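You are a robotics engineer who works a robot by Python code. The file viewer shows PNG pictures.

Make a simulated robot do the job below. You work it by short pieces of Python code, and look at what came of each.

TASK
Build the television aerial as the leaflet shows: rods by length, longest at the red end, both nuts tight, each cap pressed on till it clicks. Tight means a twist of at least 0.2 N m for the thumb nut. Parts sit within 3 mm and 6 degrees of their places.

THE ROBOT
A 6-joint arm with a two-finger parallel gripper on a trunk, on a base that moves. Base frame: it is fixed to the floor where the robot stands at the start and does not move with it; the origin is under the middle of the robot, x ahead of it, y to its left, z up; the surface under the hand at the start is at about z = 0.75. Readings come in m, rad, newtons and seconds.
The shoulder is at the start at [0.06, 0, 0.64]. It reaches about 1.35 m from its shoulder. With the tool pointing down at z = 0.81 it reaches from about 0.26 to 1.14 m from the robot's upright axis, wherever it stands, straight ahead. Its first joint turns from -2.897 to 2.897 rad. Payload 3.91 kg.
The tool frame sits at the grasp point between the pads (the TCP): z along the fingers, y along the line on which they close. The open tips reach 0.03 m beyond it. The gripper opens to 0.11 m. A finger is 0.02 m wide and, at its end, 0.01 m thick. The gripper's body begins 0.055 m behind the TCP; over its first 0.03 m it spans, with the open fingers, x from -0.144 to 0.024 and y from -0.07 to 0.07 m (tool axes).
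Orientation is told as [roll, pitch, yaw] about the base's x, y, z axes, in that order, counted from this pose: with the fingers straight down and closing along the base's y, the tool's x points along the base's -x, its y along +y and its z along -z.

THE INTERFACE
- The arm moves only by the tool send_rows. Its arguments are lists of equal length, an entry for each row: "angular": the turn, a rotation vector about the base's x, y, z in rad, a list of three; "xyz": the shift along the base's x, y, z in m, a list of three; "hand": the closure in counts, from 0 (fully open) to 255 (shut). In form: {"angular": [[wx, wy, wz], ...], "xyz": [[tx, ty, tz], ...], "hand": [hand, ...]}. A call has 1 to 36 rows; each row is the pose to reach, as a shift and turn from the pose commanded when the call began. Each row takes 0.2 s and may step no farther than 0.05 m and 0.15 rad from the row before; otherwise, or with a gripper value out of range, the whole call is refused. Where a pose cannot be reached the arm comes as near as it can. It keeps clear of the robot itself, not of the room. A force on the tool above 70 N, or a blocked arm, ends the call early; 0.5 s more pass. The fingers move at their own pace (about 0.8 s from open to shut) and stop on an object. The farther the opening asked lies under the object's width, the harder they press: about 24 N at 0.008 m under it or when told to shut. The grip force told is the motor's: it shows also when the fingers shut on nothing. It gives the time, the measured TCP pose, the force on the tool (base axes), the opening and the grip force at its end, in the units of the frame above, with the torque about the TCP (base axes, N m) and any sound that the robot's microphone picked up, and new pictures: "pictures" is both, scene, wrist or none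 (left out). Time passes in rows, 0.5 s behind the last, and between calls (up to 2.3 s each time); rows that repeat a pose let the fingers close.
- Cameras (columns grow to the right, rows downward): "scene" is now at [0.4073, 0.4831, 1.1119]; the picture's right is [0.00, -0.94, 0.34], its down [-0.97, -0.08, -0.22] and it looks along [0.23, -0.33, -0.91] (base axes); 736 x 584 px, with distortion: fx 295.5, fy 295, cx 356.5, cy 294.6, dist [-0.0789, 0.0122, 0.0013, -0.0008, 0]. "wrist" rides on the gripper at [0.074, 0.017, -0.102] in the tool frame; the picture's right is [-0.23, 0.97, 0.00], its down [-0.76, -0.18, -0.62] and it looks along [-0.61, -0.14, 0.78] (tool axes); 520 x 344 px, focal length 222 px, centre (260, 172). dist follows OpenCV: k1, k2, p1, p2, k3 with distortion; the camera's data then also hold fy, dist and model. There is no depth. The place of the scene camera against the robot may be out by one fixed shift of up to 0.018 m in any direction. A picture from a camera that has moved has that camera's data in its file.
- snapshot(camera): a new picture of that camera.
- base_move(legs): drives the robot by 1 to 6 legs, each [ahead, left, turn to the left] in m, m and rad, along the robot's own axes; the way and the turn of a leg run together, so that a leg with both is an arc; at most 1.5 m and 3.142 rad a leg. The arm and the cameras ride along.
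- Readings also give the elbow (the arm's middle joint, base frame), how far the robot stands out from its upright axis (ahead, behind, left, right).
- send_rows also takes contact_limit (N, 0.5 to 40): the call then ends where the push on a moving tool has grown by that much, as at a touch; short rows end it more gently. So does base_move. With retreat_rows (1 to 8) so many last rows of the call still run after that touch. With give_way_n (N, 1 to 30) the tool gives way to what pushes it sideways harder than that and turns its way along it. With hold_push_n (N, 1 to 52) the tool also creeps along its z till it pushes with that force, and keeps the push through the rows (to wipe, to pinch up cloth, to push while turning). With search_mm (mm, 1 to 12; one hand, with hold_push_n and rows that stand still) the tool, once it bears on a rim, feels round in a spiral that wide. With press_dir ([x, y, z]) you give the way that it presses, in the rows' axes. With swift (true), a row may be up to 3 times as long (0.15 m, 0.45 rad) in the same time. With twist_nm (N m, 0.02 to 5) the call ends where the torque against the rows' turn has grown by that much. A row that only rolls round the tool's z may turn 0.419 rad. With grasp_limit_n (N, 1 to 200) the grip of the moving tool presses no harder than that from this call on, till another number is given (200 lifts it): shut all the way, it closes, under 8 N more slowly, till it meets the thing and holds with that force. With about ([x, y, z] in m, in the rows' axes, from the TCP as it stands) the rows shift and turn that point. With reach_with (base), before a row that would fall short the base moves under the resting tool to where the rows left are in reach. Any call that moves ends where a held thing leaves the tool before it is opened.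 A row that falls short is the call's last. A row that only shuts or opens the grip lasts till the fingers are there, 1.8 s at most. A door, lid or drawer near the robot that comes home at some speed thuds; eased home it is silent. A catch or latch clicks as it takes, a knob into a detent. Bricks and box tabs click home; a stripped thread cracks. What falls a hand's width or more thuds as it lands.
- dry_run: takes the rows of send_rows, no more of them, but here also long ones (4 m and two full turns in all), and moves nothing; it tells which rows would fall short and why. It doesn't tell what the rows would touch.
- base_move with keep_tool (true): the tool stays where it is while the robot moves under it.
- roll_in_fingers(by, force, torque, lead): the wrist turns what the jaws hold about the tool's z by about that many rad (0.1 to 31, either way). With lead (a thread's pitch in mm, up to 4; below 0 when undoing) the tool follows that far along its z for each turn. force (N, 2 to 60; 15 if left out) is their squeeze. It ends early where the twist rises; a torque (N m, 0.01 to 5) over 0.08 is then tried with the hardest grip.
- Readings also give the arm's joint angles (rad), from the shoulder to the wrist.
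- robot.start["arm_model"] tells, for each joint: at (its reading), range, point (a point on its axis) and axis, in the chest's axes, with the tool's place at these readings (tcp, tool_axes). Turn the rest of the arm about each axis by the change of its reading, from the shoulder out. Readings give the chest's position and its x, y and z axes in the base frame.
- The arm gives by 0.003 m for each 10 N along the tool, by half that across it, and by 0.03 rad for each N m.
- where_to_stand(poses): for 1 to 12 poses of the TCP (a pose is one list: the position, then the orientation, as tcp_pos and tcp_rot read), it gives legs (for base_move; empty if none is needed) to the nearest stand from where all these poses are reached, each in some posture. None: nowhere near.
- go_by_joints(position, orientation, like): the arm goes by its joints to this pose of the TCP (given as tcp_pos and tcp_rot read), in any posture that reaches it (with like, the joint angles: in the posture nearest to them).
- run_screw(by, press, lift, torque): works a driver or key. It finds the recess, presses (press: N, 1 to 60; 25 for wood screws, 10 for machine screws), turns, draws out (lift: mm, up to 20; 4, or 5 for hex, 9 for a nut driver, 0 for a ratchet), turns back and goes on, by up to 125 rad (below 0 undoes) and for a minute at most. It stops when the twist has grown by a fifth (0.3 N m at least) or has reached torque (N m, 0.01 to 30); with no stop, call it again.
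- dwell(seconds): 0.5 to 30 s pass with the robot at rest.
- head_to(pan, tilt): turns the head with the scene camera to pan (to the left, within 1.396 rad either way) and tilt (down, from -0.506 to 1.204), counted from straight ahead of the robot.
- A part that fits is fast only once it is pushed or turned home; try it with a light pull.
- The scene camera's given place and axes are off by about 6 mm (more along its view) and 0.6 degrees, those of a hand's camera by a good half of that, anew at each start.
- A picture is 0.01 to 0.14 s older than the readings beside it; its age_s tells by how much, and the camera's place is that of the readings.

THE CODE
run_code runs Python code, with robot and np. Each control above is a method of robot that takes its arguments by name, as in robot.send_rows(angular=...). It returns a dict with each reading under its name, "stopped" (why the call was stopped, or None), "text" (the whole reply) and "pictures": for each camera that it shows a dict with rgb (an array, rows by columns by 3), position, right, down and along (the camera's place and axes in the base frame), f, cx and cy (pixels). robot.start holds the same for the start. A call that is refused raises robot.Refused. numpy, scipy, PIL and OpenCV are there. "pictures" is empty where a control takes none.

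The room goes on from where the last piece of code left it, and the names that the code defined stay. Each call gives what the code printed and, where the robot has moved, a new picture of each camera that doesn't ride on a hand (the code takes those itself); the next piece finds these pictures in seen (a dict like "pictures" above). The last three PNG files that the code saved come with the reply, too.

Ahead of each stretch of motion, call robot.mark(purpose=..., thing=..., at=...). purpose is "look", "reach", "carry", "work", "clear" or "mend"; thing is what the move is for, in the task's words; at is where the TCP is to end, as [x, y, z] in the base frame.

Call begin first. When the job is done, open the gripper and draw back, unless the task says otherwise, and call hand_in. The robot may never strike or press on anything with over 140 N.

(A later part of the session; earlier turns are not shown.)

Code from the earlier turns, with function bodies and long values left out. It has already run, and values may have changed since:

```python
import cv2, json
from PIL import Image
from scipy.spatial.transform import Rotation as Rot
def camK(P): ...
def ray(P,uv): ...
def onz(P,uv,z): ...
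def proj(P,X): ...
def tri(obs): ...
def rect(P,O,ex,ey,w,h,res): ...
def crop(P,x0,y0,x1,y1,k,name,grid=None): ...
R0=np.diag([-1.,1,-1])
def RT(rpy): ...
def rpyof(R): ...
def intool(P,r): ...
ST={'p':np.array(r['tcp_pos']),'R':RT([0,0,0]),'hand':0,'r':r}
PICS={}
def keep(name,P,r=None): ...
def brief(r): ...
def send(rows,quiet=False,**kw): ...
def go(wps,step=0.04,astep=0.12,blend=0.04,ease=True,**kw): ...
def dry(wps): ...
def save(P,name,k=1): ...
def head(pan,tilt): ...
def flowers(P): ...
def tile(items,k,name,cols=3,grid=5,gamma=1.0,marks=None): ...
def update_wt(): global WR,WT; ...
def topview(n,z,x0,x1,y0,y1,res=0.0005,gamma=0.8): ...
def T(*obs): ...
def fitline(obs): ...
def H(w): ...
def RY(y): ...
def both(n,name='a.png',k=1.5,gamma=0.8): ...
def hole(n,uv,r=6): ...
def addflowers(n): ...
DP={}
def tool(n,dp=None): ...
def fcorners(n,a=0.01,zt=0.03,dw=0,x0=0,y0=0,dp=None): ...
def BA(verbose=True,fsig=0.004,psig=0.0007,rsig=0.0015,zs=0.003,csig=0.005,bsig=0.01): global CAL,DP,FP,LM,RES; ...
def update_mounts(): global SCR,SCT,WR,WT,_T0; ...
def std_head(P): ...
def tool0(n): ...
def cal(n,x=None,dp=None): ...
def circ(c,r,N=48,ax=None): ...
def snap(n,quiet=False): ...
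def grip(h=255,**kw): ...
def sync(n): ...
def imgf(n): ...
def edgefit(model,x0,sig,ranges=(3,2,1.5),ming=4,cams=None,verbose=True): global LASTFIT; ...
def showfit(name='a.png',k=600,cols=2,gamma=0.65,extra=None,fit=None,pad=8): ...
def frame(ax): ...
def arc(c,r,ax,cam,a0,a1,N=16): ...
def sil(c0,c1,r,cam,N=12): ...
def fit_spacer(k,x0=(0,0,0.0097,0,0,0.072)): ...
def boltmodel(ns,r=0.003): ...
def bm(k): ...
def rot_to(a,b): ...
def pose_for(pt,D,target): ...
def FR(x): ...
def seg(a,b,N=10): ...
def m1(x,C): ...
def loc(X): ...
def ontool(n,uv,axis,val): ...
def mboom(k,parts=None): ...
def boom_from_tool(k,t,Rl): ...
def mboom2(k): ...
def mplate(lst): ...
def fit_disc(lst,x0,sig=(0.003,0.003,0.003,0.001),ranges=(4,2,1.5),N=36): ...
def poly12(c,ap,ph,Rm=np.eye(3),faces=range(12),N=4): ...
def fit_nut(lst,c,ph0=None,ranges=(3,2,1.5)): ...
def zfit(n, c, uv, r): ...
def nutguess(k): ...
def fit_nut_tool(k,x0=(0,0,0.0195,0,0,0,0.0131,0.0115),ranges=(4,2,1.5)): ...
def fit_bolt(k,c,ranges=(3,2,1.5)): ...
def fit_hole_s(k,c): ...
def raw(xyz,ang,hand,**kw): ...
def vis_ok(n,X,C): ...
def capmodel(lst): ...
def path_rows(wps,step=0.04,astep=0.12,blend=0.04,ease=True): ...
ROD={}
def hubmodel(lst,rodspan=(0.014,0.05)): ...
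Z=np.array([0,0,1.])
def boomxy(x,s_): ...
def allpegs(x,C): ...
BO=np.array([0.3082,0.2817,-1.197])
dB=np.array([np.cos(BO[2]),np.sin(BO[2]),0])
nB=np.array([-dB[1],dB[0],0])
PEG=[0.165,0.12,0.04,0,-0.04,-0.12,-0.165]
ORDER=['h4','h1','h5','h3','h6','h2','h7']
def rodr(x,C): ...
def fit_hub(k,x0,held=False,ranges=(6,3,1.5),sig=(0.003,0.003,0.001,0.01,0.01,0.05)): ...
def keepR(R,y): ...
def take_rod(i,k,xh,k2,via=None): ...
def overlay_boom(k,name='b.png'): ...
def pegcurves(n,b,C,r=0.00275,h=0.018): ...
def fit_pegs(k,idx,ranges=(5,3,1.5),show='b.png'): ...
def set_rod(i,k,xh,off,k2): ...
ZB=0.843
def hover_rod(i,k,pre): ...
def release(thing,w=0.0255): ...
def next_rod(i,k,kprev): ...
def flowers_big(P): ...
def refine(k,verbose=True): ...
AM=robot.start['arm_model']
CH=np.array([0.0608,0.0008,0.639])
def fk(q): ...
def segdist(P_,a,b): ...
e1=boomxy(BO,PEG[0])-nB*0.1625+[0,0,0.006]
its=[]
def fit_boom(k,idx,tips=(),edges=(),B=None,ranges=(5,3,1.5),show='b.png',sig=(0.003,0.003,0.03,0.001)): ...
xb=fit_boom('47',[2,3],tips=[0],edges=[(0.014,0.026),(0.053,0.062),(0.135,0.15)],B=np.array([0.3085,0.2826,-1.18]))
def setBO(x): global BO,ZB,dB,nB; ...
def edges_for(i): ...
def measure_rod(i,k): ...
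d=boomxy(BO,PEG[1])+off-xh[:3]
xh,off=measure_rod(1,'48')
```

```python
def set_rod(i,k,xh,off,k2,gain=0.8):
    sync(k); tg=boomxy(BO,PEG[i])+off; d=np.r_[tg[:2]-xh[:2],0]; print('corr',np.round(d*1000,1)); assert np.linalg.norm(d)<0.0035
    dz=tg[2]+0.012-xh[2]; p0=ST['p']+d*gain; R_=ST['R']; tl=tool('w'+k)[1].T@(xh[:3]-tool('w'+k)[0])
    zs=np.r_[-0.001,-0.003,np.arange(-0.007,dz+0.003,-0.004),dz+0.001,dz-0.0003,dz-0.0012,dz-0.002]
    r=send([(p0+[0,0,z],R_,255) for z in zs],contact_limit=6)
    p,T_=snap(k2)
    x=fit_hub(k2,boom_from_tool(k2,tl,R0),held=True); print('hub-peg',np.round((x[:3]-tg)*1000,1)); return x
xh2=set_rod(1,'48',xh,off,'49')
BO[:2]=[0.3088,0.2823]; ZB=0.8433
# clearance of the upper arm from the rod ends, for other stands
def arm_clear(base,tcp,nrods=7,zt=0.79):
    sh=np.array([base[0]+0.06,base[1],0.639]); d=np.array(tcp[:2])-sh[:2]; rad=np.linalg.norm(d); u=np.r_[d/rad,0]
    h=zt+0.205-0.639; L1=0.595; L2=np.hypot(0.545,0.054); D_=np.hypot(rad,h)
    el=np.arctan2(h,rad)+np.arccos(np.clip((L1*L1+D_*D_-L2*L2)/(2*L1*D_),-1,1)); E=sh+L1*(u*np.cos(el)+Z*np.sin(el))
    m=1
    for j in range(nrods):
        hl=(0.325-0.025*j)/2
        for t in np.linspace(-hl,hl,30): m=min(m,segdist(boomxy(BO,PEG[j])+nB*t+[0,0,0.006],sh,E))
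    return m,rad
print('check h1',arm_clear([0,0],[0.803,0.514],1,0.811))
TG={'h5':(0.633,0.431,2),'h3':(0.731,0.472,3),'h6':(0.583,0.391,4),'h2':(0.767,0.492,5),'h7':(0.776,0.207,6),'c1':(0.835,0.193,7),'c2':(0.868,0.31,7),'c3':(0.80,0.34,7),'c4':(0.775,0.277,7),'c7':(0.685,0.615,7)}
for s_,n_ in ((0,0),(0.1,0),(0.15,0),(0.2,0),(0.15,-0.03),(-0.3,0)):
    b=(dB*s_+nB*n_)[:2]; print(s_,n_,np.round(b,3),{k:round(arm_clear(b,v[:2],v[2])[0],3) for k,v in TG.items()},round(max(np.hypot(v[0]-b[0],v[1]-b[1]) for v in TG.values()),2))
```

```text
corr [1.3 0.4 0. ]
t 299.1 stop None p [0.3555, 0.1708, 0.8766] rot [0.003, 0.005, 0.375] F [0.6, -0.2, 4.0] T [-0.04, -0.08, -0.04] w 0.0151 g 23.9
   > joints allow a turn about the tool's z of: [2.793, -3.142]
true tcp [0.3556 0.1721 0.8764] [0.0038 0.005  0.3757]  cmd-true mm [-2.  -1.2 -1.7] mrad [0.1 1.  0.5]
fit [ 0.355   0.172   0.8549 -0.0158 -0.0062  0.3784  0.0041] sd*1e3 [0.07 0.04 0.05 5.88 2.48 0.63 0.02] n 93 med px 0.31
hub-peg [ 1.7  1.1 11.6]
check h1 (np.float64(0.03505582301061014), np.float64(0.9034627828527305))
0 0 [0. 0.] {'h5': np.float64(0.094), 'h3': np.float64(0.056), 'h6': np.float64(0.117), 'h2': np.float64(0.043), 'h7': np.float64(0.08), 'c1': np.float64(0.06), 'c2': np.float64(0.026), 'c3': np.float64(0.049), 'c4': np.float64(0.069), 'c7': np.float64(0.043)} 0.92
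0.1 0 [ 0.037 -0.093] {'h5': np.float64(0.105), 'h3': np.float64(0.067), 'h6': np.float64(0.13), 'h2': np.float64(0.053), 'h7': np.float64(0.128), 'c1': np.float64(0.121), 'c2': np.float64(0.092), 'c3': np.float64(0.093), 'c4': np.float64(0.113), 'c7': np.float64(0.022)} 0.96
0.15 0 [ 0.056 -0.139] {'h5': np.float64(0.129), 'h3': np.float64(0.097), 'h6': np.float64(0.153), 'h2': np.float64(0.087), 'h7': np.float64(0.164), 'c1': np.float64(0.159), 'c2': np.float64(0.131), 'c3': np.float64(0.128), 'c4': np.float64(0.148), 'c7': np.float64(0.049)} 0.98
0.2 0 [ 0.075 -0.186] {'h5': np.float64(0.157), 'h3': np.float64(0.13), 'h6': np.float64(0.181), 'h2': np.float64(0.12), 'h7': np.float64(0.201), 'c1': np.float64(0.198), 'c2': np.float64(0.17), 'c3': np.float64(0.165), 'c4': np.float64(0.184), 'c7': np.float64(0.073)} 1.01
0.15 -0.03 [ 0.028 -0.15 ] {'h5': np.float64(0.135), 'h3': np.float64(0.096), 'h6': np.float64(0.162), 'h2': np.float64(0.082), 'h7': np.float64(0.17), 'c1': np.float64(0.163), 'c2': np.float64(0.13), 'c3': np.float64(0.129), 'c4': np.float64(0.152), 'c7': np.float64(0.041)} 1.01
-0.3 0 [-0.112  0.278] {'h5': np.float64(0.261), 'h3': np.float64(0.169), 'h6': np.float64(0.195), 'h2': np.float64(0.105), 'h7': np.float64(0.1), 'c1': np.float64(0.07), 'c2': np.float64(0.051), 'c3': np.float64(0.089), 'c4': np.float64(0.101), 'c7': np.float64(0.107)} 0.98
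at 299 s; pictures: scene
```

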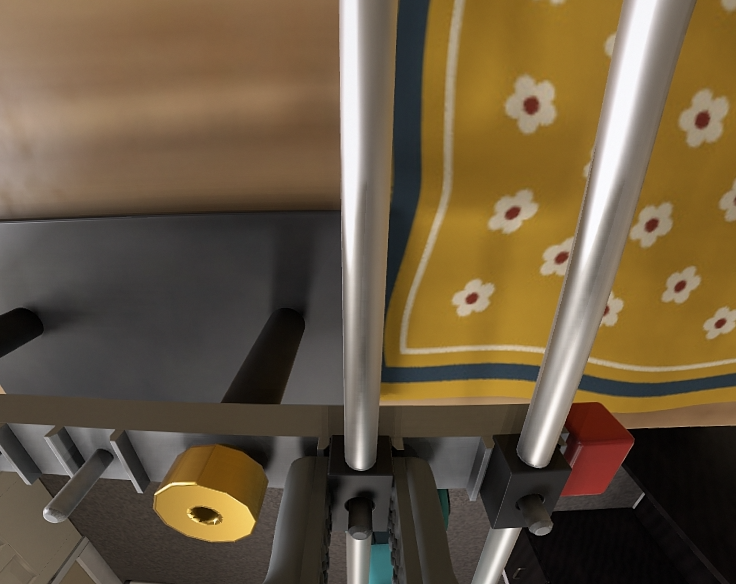

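```python
print([round(arm_clear([0.078,-0.216],v[:2],v[2])[0],3) for k,v in TG.items()], onz(cal('s0'),[(555,464)],0.0), onz(cal('s4'),[(687.5,378)],0.0))
sync('49'); g=release('rod 2 of 7 (by length)')
r=go([([g[0],g[1],0.925],)],step=0.025)
robot.mark(purpose='reach',thing='rod 3 of 7 (by length), from a stand clear of the rod ends',at=[0.633,0.431,0.7925])
r=robot.base_move(legs=[[0.078,-0.216,0]],keep_tool=True); ST['r']=r; brief(r); print(r['robot x, y, heading'],r['chest position'])
p,T_=snap('50'); both('50')
xb=fit_boom('50',[2,3],tips=[0,1],edges=[(0.014,0.026),(0.053,0.062),(0.135,0.15)],ranges=(8,5,3,1.5))
```

```text
[np.float64(0.175), np.float64(0.147), np.float64(0.199), np.float64(0.135), np.float64(0.224), np.float64(0.222), np.float64(0.191), np.float64(0.186), np.float64(0.206), np.float64(0.081)] [[-0.0729 -0.9826  0.    ]] [[-0.0741 -0.9776  0.    ]]
t 301.6 stop None p [0.3564, 0.1709, 0.9221] rot [0.004, 0.006, 0.377] F [0.0, -0.1, 0.2] T [0.0, 0.01, 0.01] w 0.0252 g 0.0
   > joints allow a turn about the tool's z of: [2.793, -3.142]
t 306.8 stop None p [0.3563, 0.1713, 0.9217] rot [0.004, -0.001, 0.379] F [-0.5, -0.1, 0.3] T [0.01, 0.01, -0.01] w 0.0252 g 0.0
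[0.0791, -0.2164, 0.002] [0.1403, -0.2166, 0.6389]
true tcp [0.3561 0.1721 0.922 ] [ 0.0045 -0.0003  0.3784]  cmd-true mm [-0.6 -0.   3. ] mrad [-2.6  4.7 -2.7]
fit [ 0.31    0.2825 -1.1854  0.8432] sd*1e3 [0.03 0.03 0.47 0.04] n 226 med px 0.19
at 307 s; pictures: scene, a.png, b.png
```

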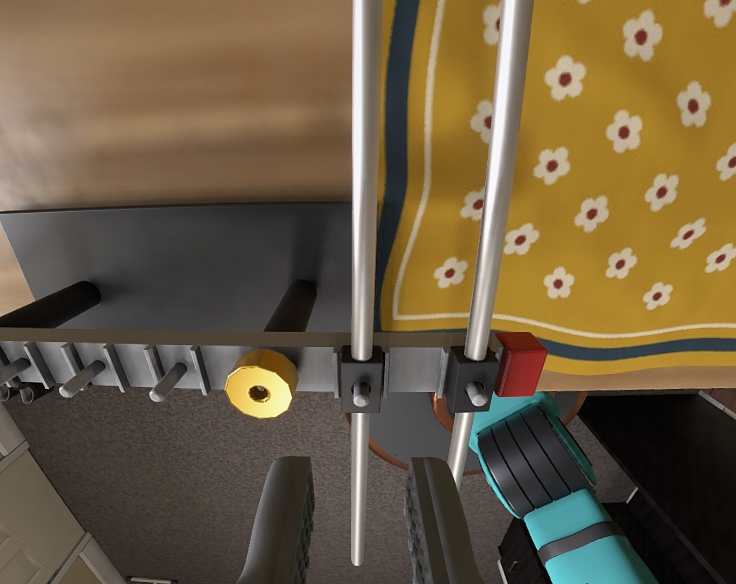

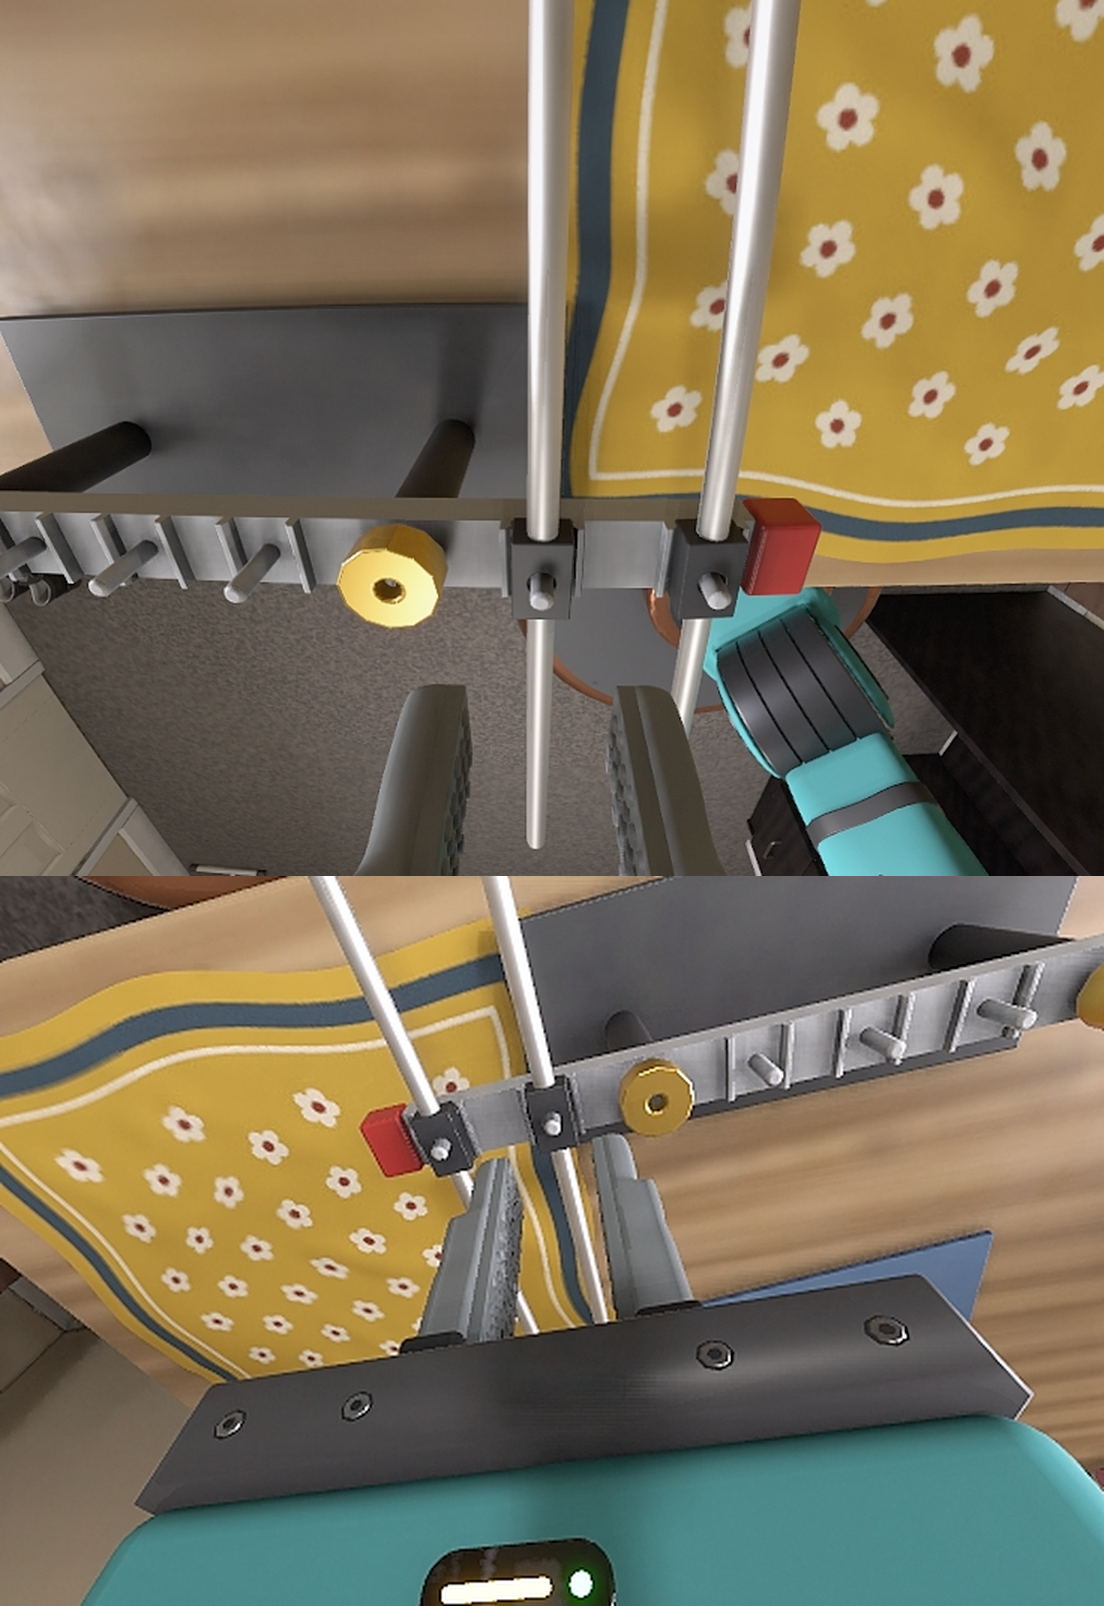

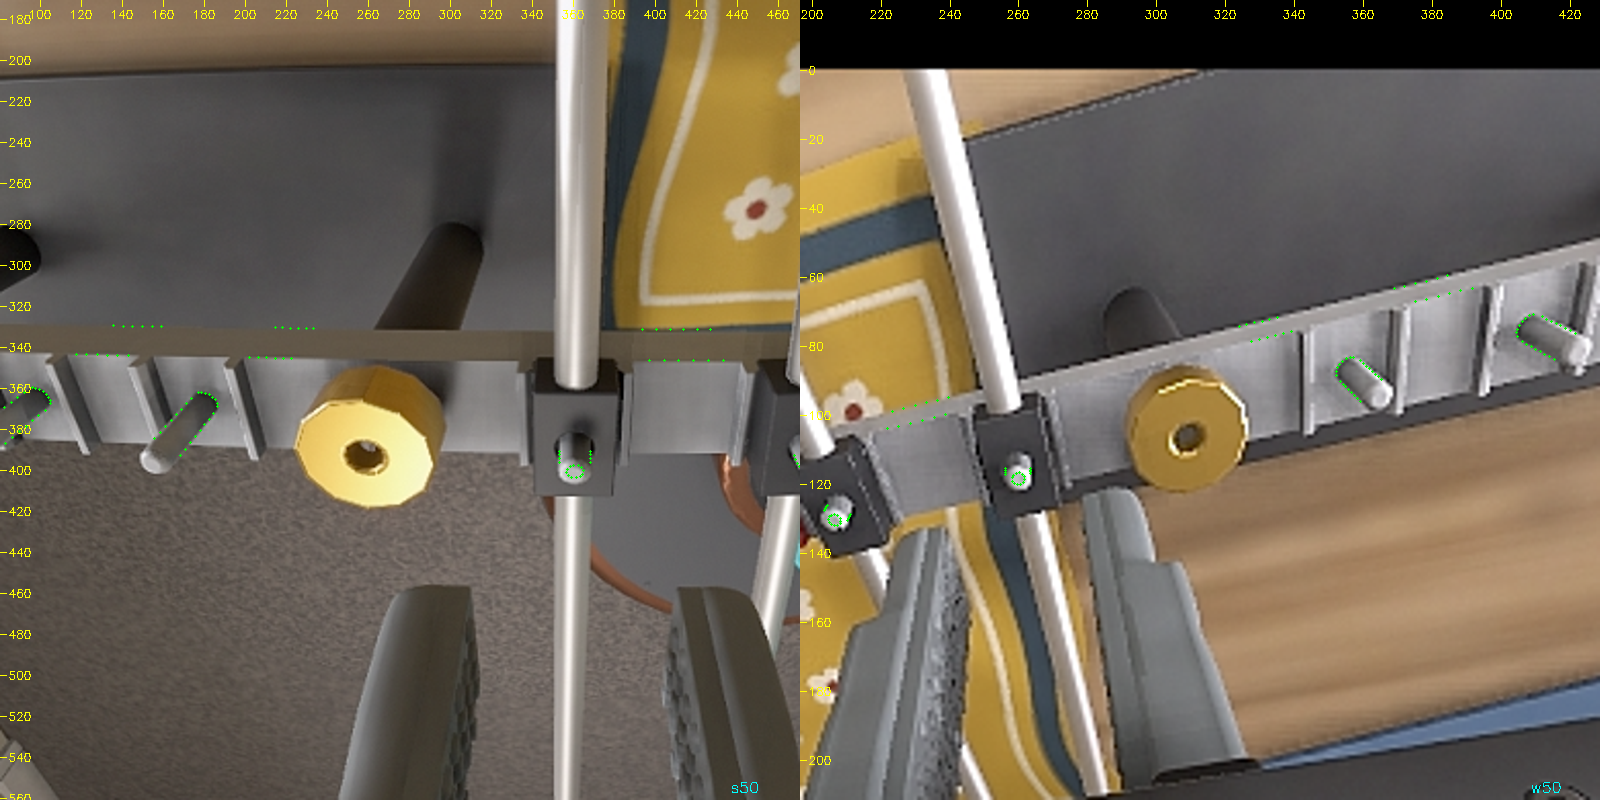

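```python
setBO([0.3097,0.2825,-1.186,0.8433])
def path_rows(wps,step=0.04,astep=0.12,blend=0.04,ease=True):
    ps=[ST['p']];Rs=[ST['R']];hs=[ST['hand']];sp=[]
    for wp in wps:
        ps.append(np.array(wp[0],float)); Rs.append(wp[1] if len(wp)>1 and wp[1] is not None else Rs[-1]); hs.append(wp[2] if len(wp)>2 and wp[2] is not None else hs[-1]); sp.append(wp[3] if len(wp)>3 else 1)
    cost=[max(np.linalg.norm(ps[i+1]-ps[i])/step/sp[i],Rot.from_matrix(Rs[i+1]@Rs[i].T).magnitude()/astep,1e-6) for i in range(len(wps))]
    cum=np.r_[0,np.cumsum(cost)]; L=cum[-1]
    def at(u):
        u=min(max(u,0),L); i=min(np.searchsorted(cum,u,side='right')-1,len(wps)-1); f=(u-cum[i])/cost[i]
        return ps[i]+(ps[i+1]-ps[i])*f, Rot.from_rotvec(Rot.from_matrix(Rs[i+1]@Rs[i].T).as_rotvec()*f).as_matrix()@Rs[i], hs[i]+(hs[i+1]-hs[i])*f
    if ease and L>1.5:
        v=np.array([0.5,0.7,0.3,0.06])
        while L/v.sum()>1.07: v=np.r_[v[:1],1,v[1:]]
    elif ease: v=np.array([0.6,0.35,0.05])
    else: v=np.ones(int(np.ceil(L-1e-9)) or 1)
    us=np.cumsum(v)/v.sum()*L; out=[]
    for u in us:
        p,R,h=at(u); b=min(blend/step,u,L-u)
        if b>1e-6: p=np.mean([at(u+d)[0] for d in np.linspace(-b,b,9)],axis=0)
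        out.append((p,R,int(round(h))))
    return out
def ncoord(p): return (np.array(p)[:2]-BO[:2])@nB[:2]
def out_path(g,c,y,zh,up=True,zt=0.915,hand=None):
    """from over the boom out to a hover over c"""
    y0=rpyof(ST['R'])[2]; u=np.r_[c[:2]-g[:2],0]; L=np.linalg.norm(u); u/=L
    t=min((0.19-ncoord(g))/(u@nB),L-0.06); w=g+u*t; w[2]=zt
    return ([([g[0],g[1],zt],)] if up else [])+[(w,RY(y0+(y-y0)*min(1,t/(L-0.03))),hand),([c[0]-0.015*u[0],c[1]-0.015*u[1],zh+0.025],RY(y)),([c[0],c[1],zh],RY(y),None,0.4)]
def next_rod(i,k,kprev,rel=True):
    sync(kprev); g=release('rod %d of 7 (by length)'%i) if rel else ST['p'].copy()
    h=ORDER[i]; c=ROD[h]['c']; y=ROD[h]['yaw']
    robot.mark(purpose='reach',thing='rod %d of 7 (by length)'%(i+1),at=[c[0],c[1],0.7925])
    r=go(out_path(g,c,y,0.8135,up=rel),step=0.045,astep=0.135,blend=0.03)
    p,T_=snap(k); x=fit_hub(k,[c[0],c[1],0.7708,0,0,y]); print('hub in tool',np.round(T_.T@(x[:3]-p)*1000,1),'moved',np.round((x[:2]-c[:2])*1000,1))
    showfit('a.png',k=400,gamma=0.7); return x
def take_rod(i,k,xh,k2):
    sync(k); y=xh[5]; Rg=keepR(ST['R'],y) if abs(y-rpyof(ST['R'])[2])>0.015 else ST['R']
    g=np.array([xh[0],xh[1],xh[2]+0.0215])
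    r=send(path_rows([(g,Rg)],step=0.012)+[(g,Rg,255)]*3)
    assert 0.013<r['gripper_width']<0.0175
    tg=boomxy(BO,PEG[i]); yr=BO[2]+np.pi/2
    robot.mark(purpose='carry',thing='rod %d of 7 (by length)'%(i+1),at=[tg[0],tg[1],0.877])
    d=tg-g; d[2]=0; u=d/np.linalg.norm(d); dy=yr-y
    w1=g+u*0.07; w1[2]=0.915; w2=tg-u*0.015; w2[2]=0.922
    r=go([(g+[0,0,0.04],),(w1,RY(y+dy*0.15)),(w2,RY(yr)),([tg[0],tg[1],0.9005],RY(yr),None,0.3)],step=0.04,astep=0.13,blend=0.025)
    snap(k2); return measure_rod(i,k2)
xh=next_rod(2,'51','50',rel=False)
```

```text
t 310.3 stop None p [0.6325, 0.4315, 0.8148] rot [-0.005, -0.005, -1.06] F [-0.2, -0.1, -0.6] T [0.0, -0.02, -0.03] w 0.0252 g 0.0
   > joints allow a turn about the tool's z of: [0.873, -4.887]
true tcp [0.6329 0.4311 0.8145] [-0.0042 -0.0039 -1.0599]  cmd-true mm [ 0.5  0.3 -1. ] mrad [ 5.4 -1.7 -5. ]
fit [ 0.6333  0.4308  0.7715 -0.0004 -0.0162 -1.0851  0.004 ] sd*1e3 [0.04 0.05 0.06 4.72 3.12 0.6  0.02] n 134 med px 0.2
hub in tool [-0.3  0.4 43.1] moved [-0.1 -0.6]
at 310 s; pictures: scene, a.png
```

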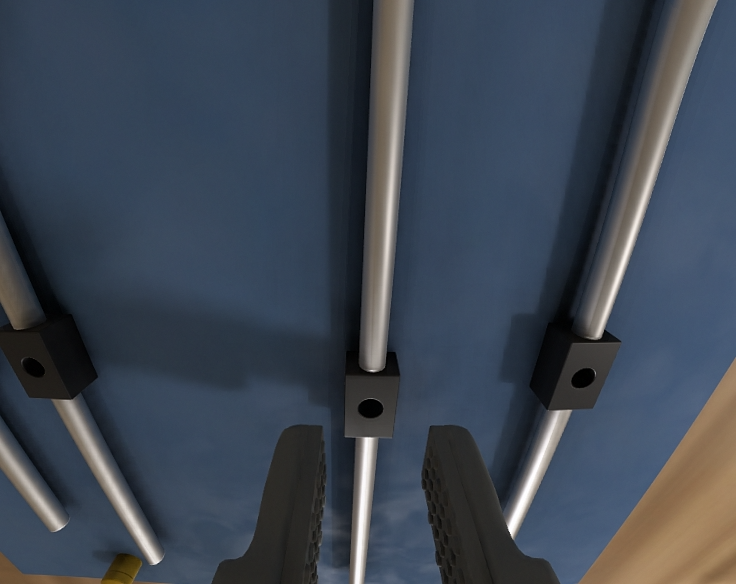

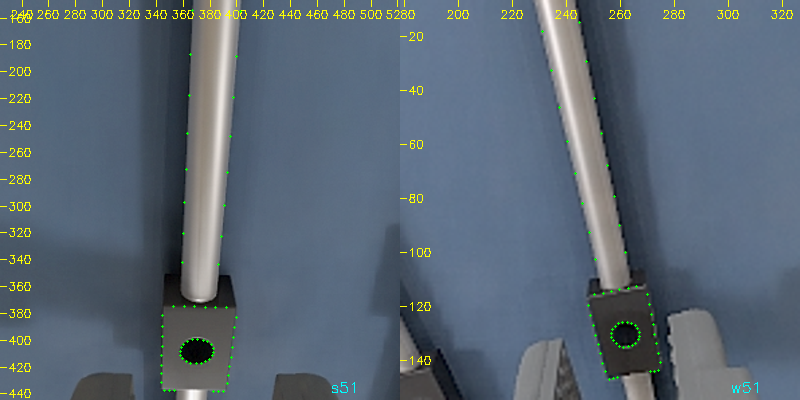

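```python
xh,off=take_rod(2,'51',xh,'52')
```

```text
t 312.3 stop None p [0.6327, 0.4314, 0.7925] rot [-0.003, -0.006, -1.092] F [-0.4, -0.5, 1.3] T [0.05, 0.01, -0.01] w 0.0149 g 24.3
   > mean force: [-0.17, -0.53, 0.55]
   > joints allow a turn about the tool's z of: [0.873, -4.887]
t 316.1 stop None p [0.3248, 0.2442, 0.9008] rot [0.002, -0.001, 0.379] F [-0.6, 0.6, 0.5] T [0.02, 0.01, -0.02] w 0.0149 g 24.4
   > joints allow a turn about the tool's z of: [2.094, -3.665]
true tcp [0.3245 0.2451 0.9005] [0.003  0.0006 0.3794]  cmd-true mm [ 0.2  0.3 -0. ] mrad [-2.5 -1.7  5.4]
fit [ 0.3234  0.2448  0.8793 -0.0195 -0.003   0.3854  0.0041] sd*1e3 [0.07 0.04 0.05 5.69 2.66 0.55 0.02] n 97 med px 0.31
fit [ 0.3087  0.2823 -1.186   0.8428] sd*1e3 [0.03 0.03 0.35 0.03] n 198 med px 0.26
hub in tool [ 1.1  0.1 21.2] peg shift along/across/z [-0.2 -1.1 -0.5] hub-peg [-0.3 -0.4 36.5] dyaw 0.0006
at 316 s; pictures: scene, b.png
```

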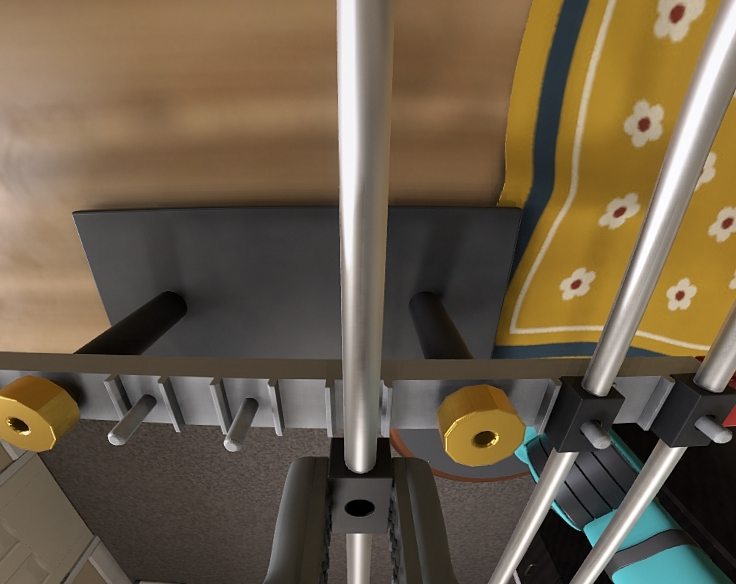

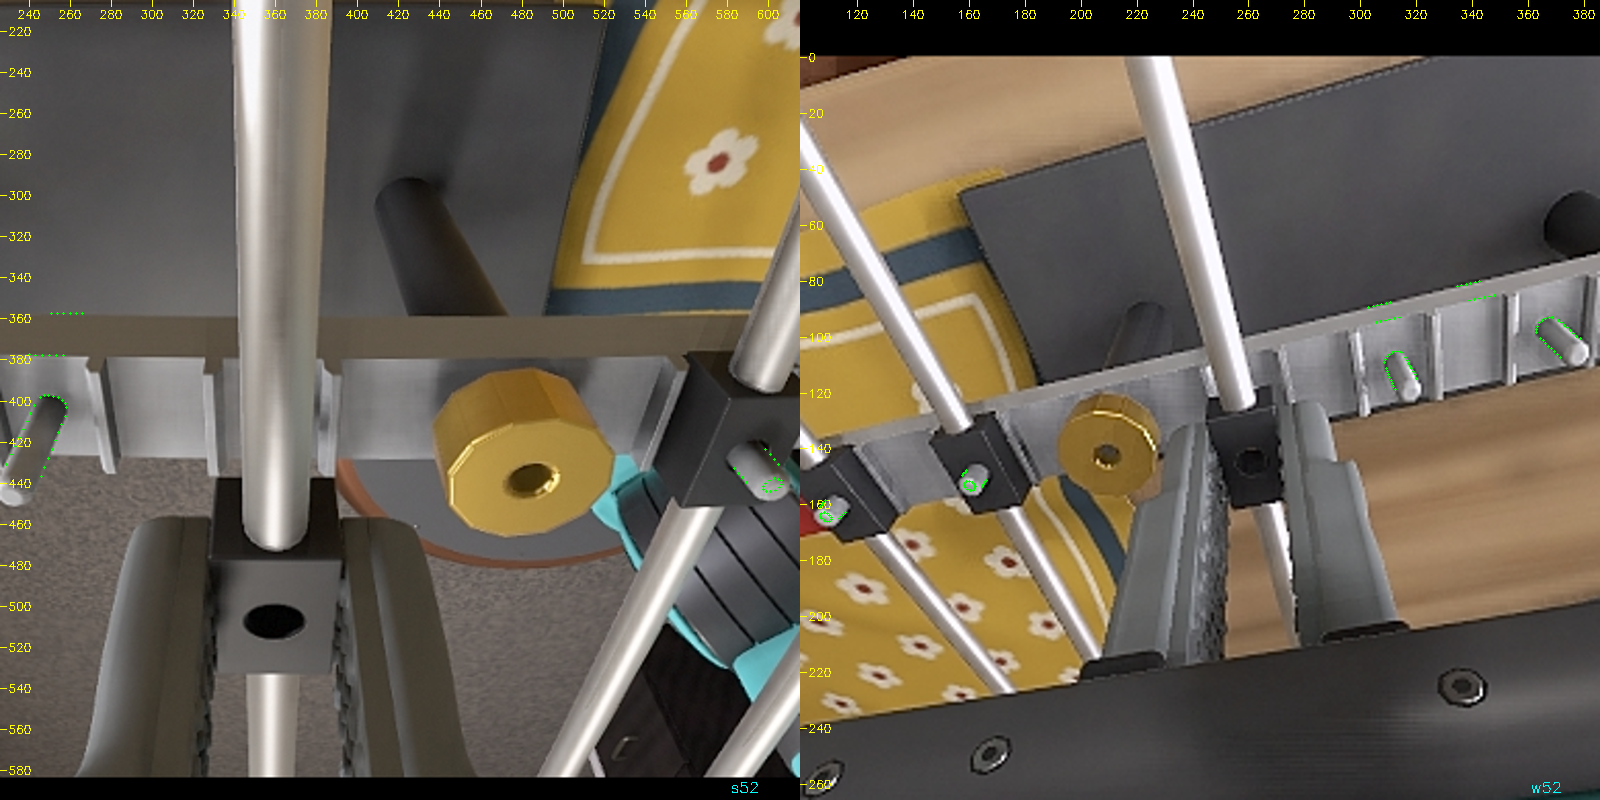

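```python
def seated(x,i,off): return abs(x[2]-(ZB+off[2])-0.012)<0.0015
xh2=set_rod(2,'52',xh,off,'53'); save(PICS['s53'],'c.png')
assert seated(xh2,2,off)
BO[:2]=[0.3091,0.2824]; ZB=0.843
xh=next_rod(3,'54','53')
```

```text
corr [0.3 0.4 0. ]
t 318.8 stop stopped in row 10: the force on the tool changed by as much as was asked; the commanded pose now lies on the row's line, as far along as the tool got p [0.3264, 0.2442, 0.8764] rot [0.005, 0.0, 0.381] F [-1.5, 2.0, 1.2] T [0.06, 0.01, 0.02] w 0.0149 g 24.3
   > joints allow a turn about the tool's z of: [2.094, -3.665]
   > stopped in row 10: the force on the tool changed by as much as was asked; the commanded pose now lies on the row's line, as far along as the tool got
true tcp [0.3256 0.2447 0.8765] [0.0053 0.0003 0.3805]  cmd-true mm [ 0.8 -0.5 -0.1] mrad [-2.3 -0.5 -1.1]
fit [ 0.3246  0.2444  0.8553 -0.0108 -0.0098  0.386   0.004 ] sd*1e3 [0.07 0.05 0.05 5.1  2.24 0.57 0.02] n 89 med px 0.3
hub-peg [ 0.9 -0.7 12.6]
t 323.9 stop None p [0.7292, 0.4714, 0.813] rot [0.001, 0.0, -1.065] F [0.4, 0.4, -0.1] T [0.01, -0.03, 0.01] w 0.025 g 0.1
   > joints allow a turn about the tool's z of: [1.047, -4.887]
true tcp [0.7301 0.4712 0.8128] [-0.0002  0.001  -1.0659]  cmd-true mm [0.8 0.6 0.7] mrad [-0.7 -0.7  0.9]
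fit [ 0.7307  0.4719  0.7713 -0.004  -0.019  -1.063   0.004 ] sd*1e3 [0.04 0.05 0.06 4.63 2.89 0.58 0.02] n 133 med px 0.22
hub in tool [ 0.3  0.9 41.5] moved [-0.2  0.1]
at 324 s; pictures: scene, c.png, a.png
```

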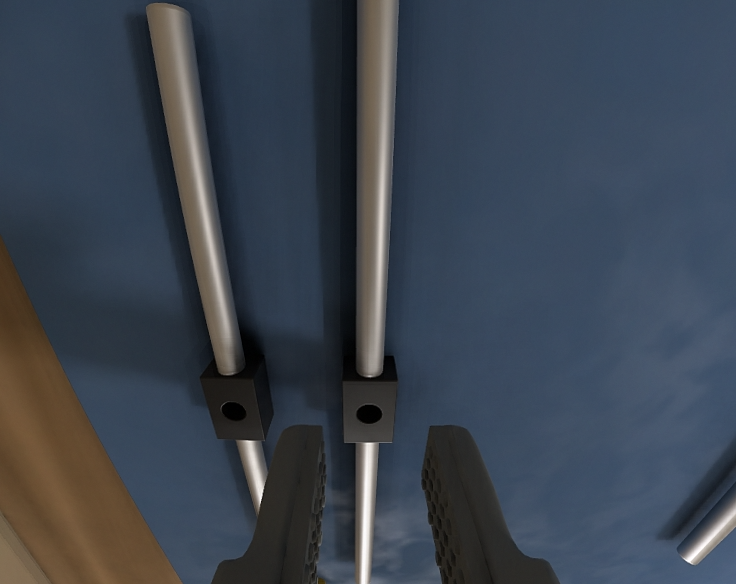

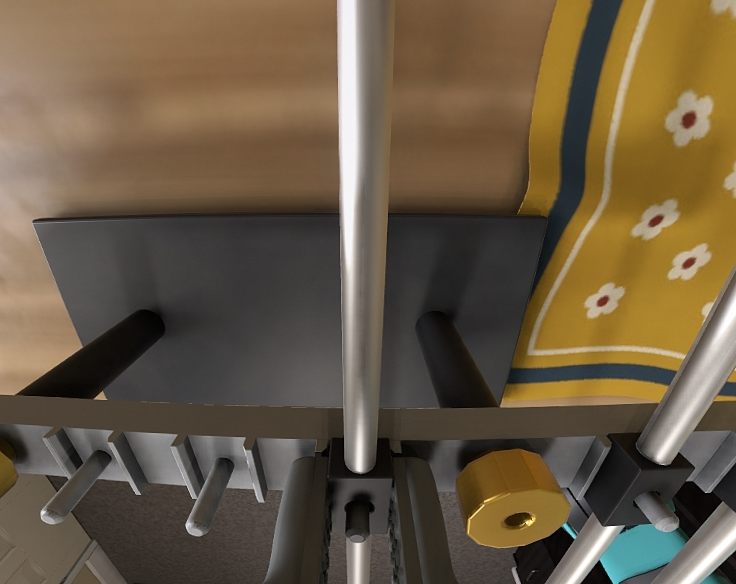

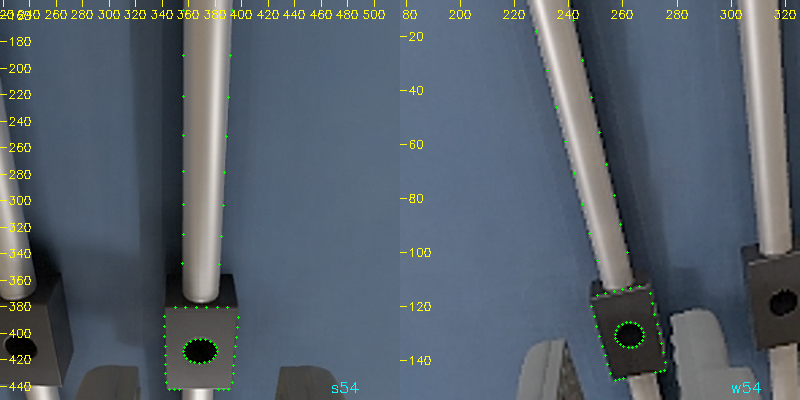

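```python
xh,off=take_rod(3,'54',xh,'55')
```

```text
t 326.0 stop None p [0.7308, 0.4727, 0.7936] rot [-0.001, 0.0, -1.065] F [0.1, 0.4, 0.6] T [0.0, 0.0, 0.0] w 0.0151 g 23.8
   > mean force: [-0.17, -0.02, -0.57]
   > joints allow a turn about the tool's z of: [1.047, -4.887]
t 329.7 stop None p [0.309, 0.2826, 0.9018] rot [-0.003, 0.002, 0.383] F [0.2, 0.1, 0.2] T [0.01, 0.0, -0.01] w 0.0151 g 24.2
   > joints allow a turn about the tool's z of: [2.094, -3.84]
true tcp [0.3087 0.2825 0.902 ] [-0.0027 -0.0002  0.3819]  cmd-true mm [ 0.4 -0.1 -1.5] mrad [2.4 1.2 2.9]
fit [ 0.3088  0.2825  0.8804 -0.0123 -0.007   0.386   0.0041] sd*1e3 [0.06 0.04 0.04 5.85 2.71 0.6  0.02] n 99 med px 0.29
fit [ 0.3084  0.2822 -1.1882  0.8427] sd*1e3 [0.03 0.03 0.31 0.04] n 175 med px 0.3
hub in tool [-0.1  0.  21.6] peg shift along/across/z [-0.1 -0.7 -0.3] hub-peg [ 0.4  0.3 37.7] dyaw 0.0012
at 330 s; pictures: scene, b.png
```

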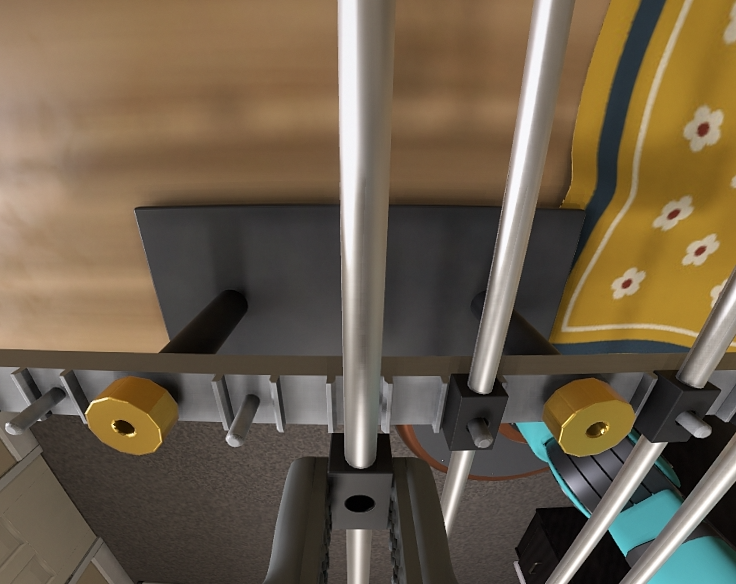

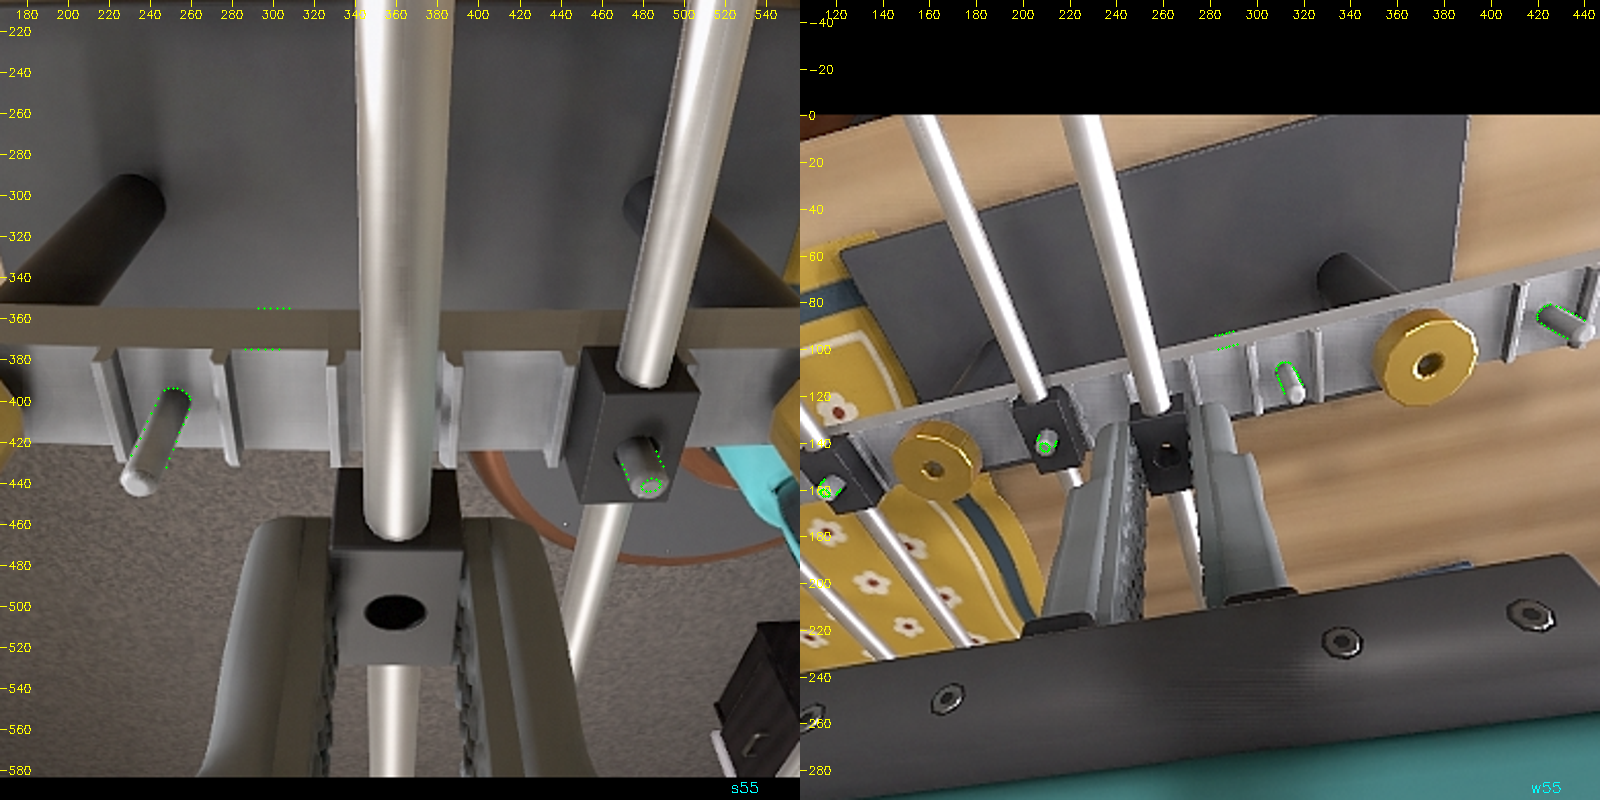

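```python
xh2=set_rod(3,'55',xh,off,'56'); save(PICS['s56'],'c.png')
assert seated(xh2,3,off)
BO[:2]=[0.3087,0.2823]
xh=next_rod(4,'57','56')
```

```text
corr [-0.4 -0.3  0. ]
t 332.4 stop stopped in row 10: the force on the tool changed by as much as was asked; the commanded pose now lies on the row's line, as far along as the tool got p [0.3089, 0.2829, 0.8773] rot [-0.005, 0.002, 0.383] F [0.1, -2.6, 2.3] T [-0.07, -0.05, 0.03] w 0.0151 g 24.0
   > joints allow a turn about the tool's z of: [2.094, -3.84]
   > stopped in row 10: the force on the tool changed by as much as was asked; the commanded pose now lies on the row's line, as far along as the tool got
true tcp [0.3094 0.2825 0.8766] [-0.005   0.0003  0.3822]  cmd-true mm [-0.5  0.4  0.7] mrad [ 2.4  0.5 -0.2]
fit [ 0.3095  0.2824  0.8549 -0.0129 -0.0098  0.3868  0.0041] sd*1e3 [0.06 0.04 0.04 5.7  2.68 0.56 0.02] n 89 med px 0.26
hub-peg [ 1.1  0.2 12.2]
t 337.0 stop None p [0.5832, 0.3907, 0.8144] rot [0.004, 0.004, -1.061] F [-0.8, 0.4, -0.7] T [0.0, -0.03, 0.02] w 0.0249 g 0.1
   > joints allow a turn about the tool's z of: [0.873, -4.887]
true tcp [0.5832 0.3915 0.8143] [ 0.0051  0.0037 -1.0607]  cmd-true mm [-0.3 -0.6 -0.8] mrad [-5.7  2.6 -4.3]
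fit [ 0.5831  0.3915  0.7718  0.0011 -0.0216 -1.05    0.004 ] sd*1e3 [0.04 0.05 0.05 4.97 3.23 0.6  0.02] n 133 med px 0.23
hub in tool [-0.  -0.3 42.5] moved [0.2 0.7]
at 337 s; pictures: scene, c.png, a.png
```

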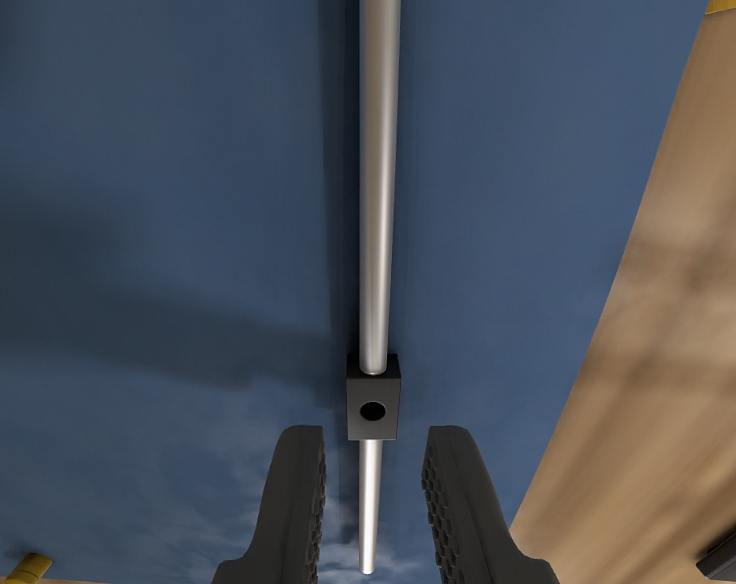

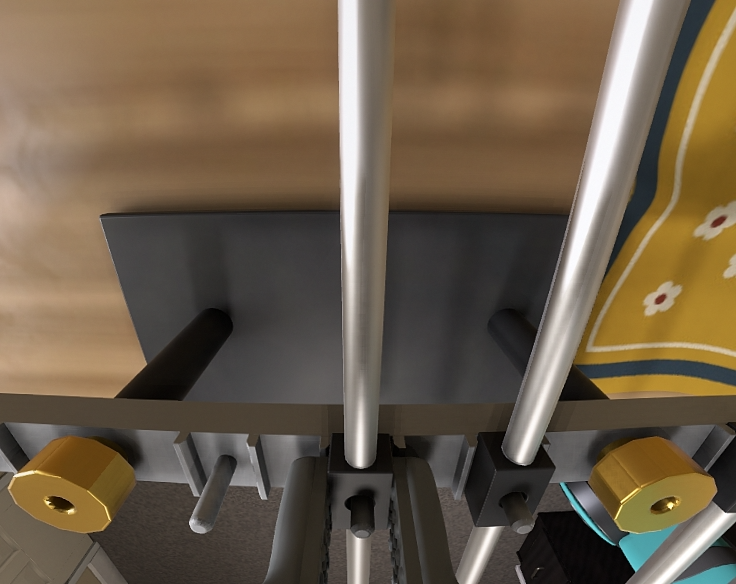

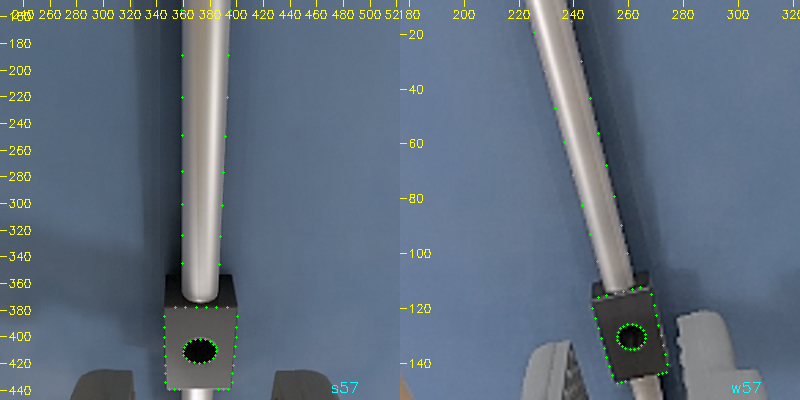

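```python
xh,off=take_rod(4,'57',xh,'58')
```

```text
t 339.0 stop None p [0.583, 0.3895, 0.791] rot [0.002, 0.002, -1.06] F [0.0, 0.2, 0.6] T [-0.02, -0.01, 0.04] w 0.0151 g 23.7
   > mean force: [-0.15, -0.05, 0.0]
   > joints allow a turn about the tool's z of: [0.873, -4.887]
t 342.6 stop None p [0.2925, 0.3192, 0.8982] rot [-0.006, -0.003, 0.384] F [-0.2, 0.2, -0.1] T [0.01, 0.01, -0.02] w 0.0151 g 23.7
   > joints allow a turn about the tool's z of: [2.094, -3.84]
true tcp [0.2926 0.3201 0.8988] [-0.0056 -0.003   0.3838]  cmd-true mm [ 1.1 -0.7  1.7] mrad [4.1 4.9 1. ]
fit [ 0.2921  0.3199  0.8786 -0.0272 -0.0115  0.3919  0.0041] sd*1e3 [0.06 0.04 0.04 4.62 2.02 0.55 0.02] n 100 med px 0.27
fit [ 0.3083  0.2814 -1.1896  0.8415] sd*1e3 [0.04 0.03 0.35 0.04] n 174 med px 0.34
hub in tool [ 0.6  0.1 20.2] peg shift along/across/z [ 0.7 -0.6 -1.5] hub-peg [-1.3  1.4 37.1] dyaw 0.0071
at 343 s; pictures: scene, b.png
```

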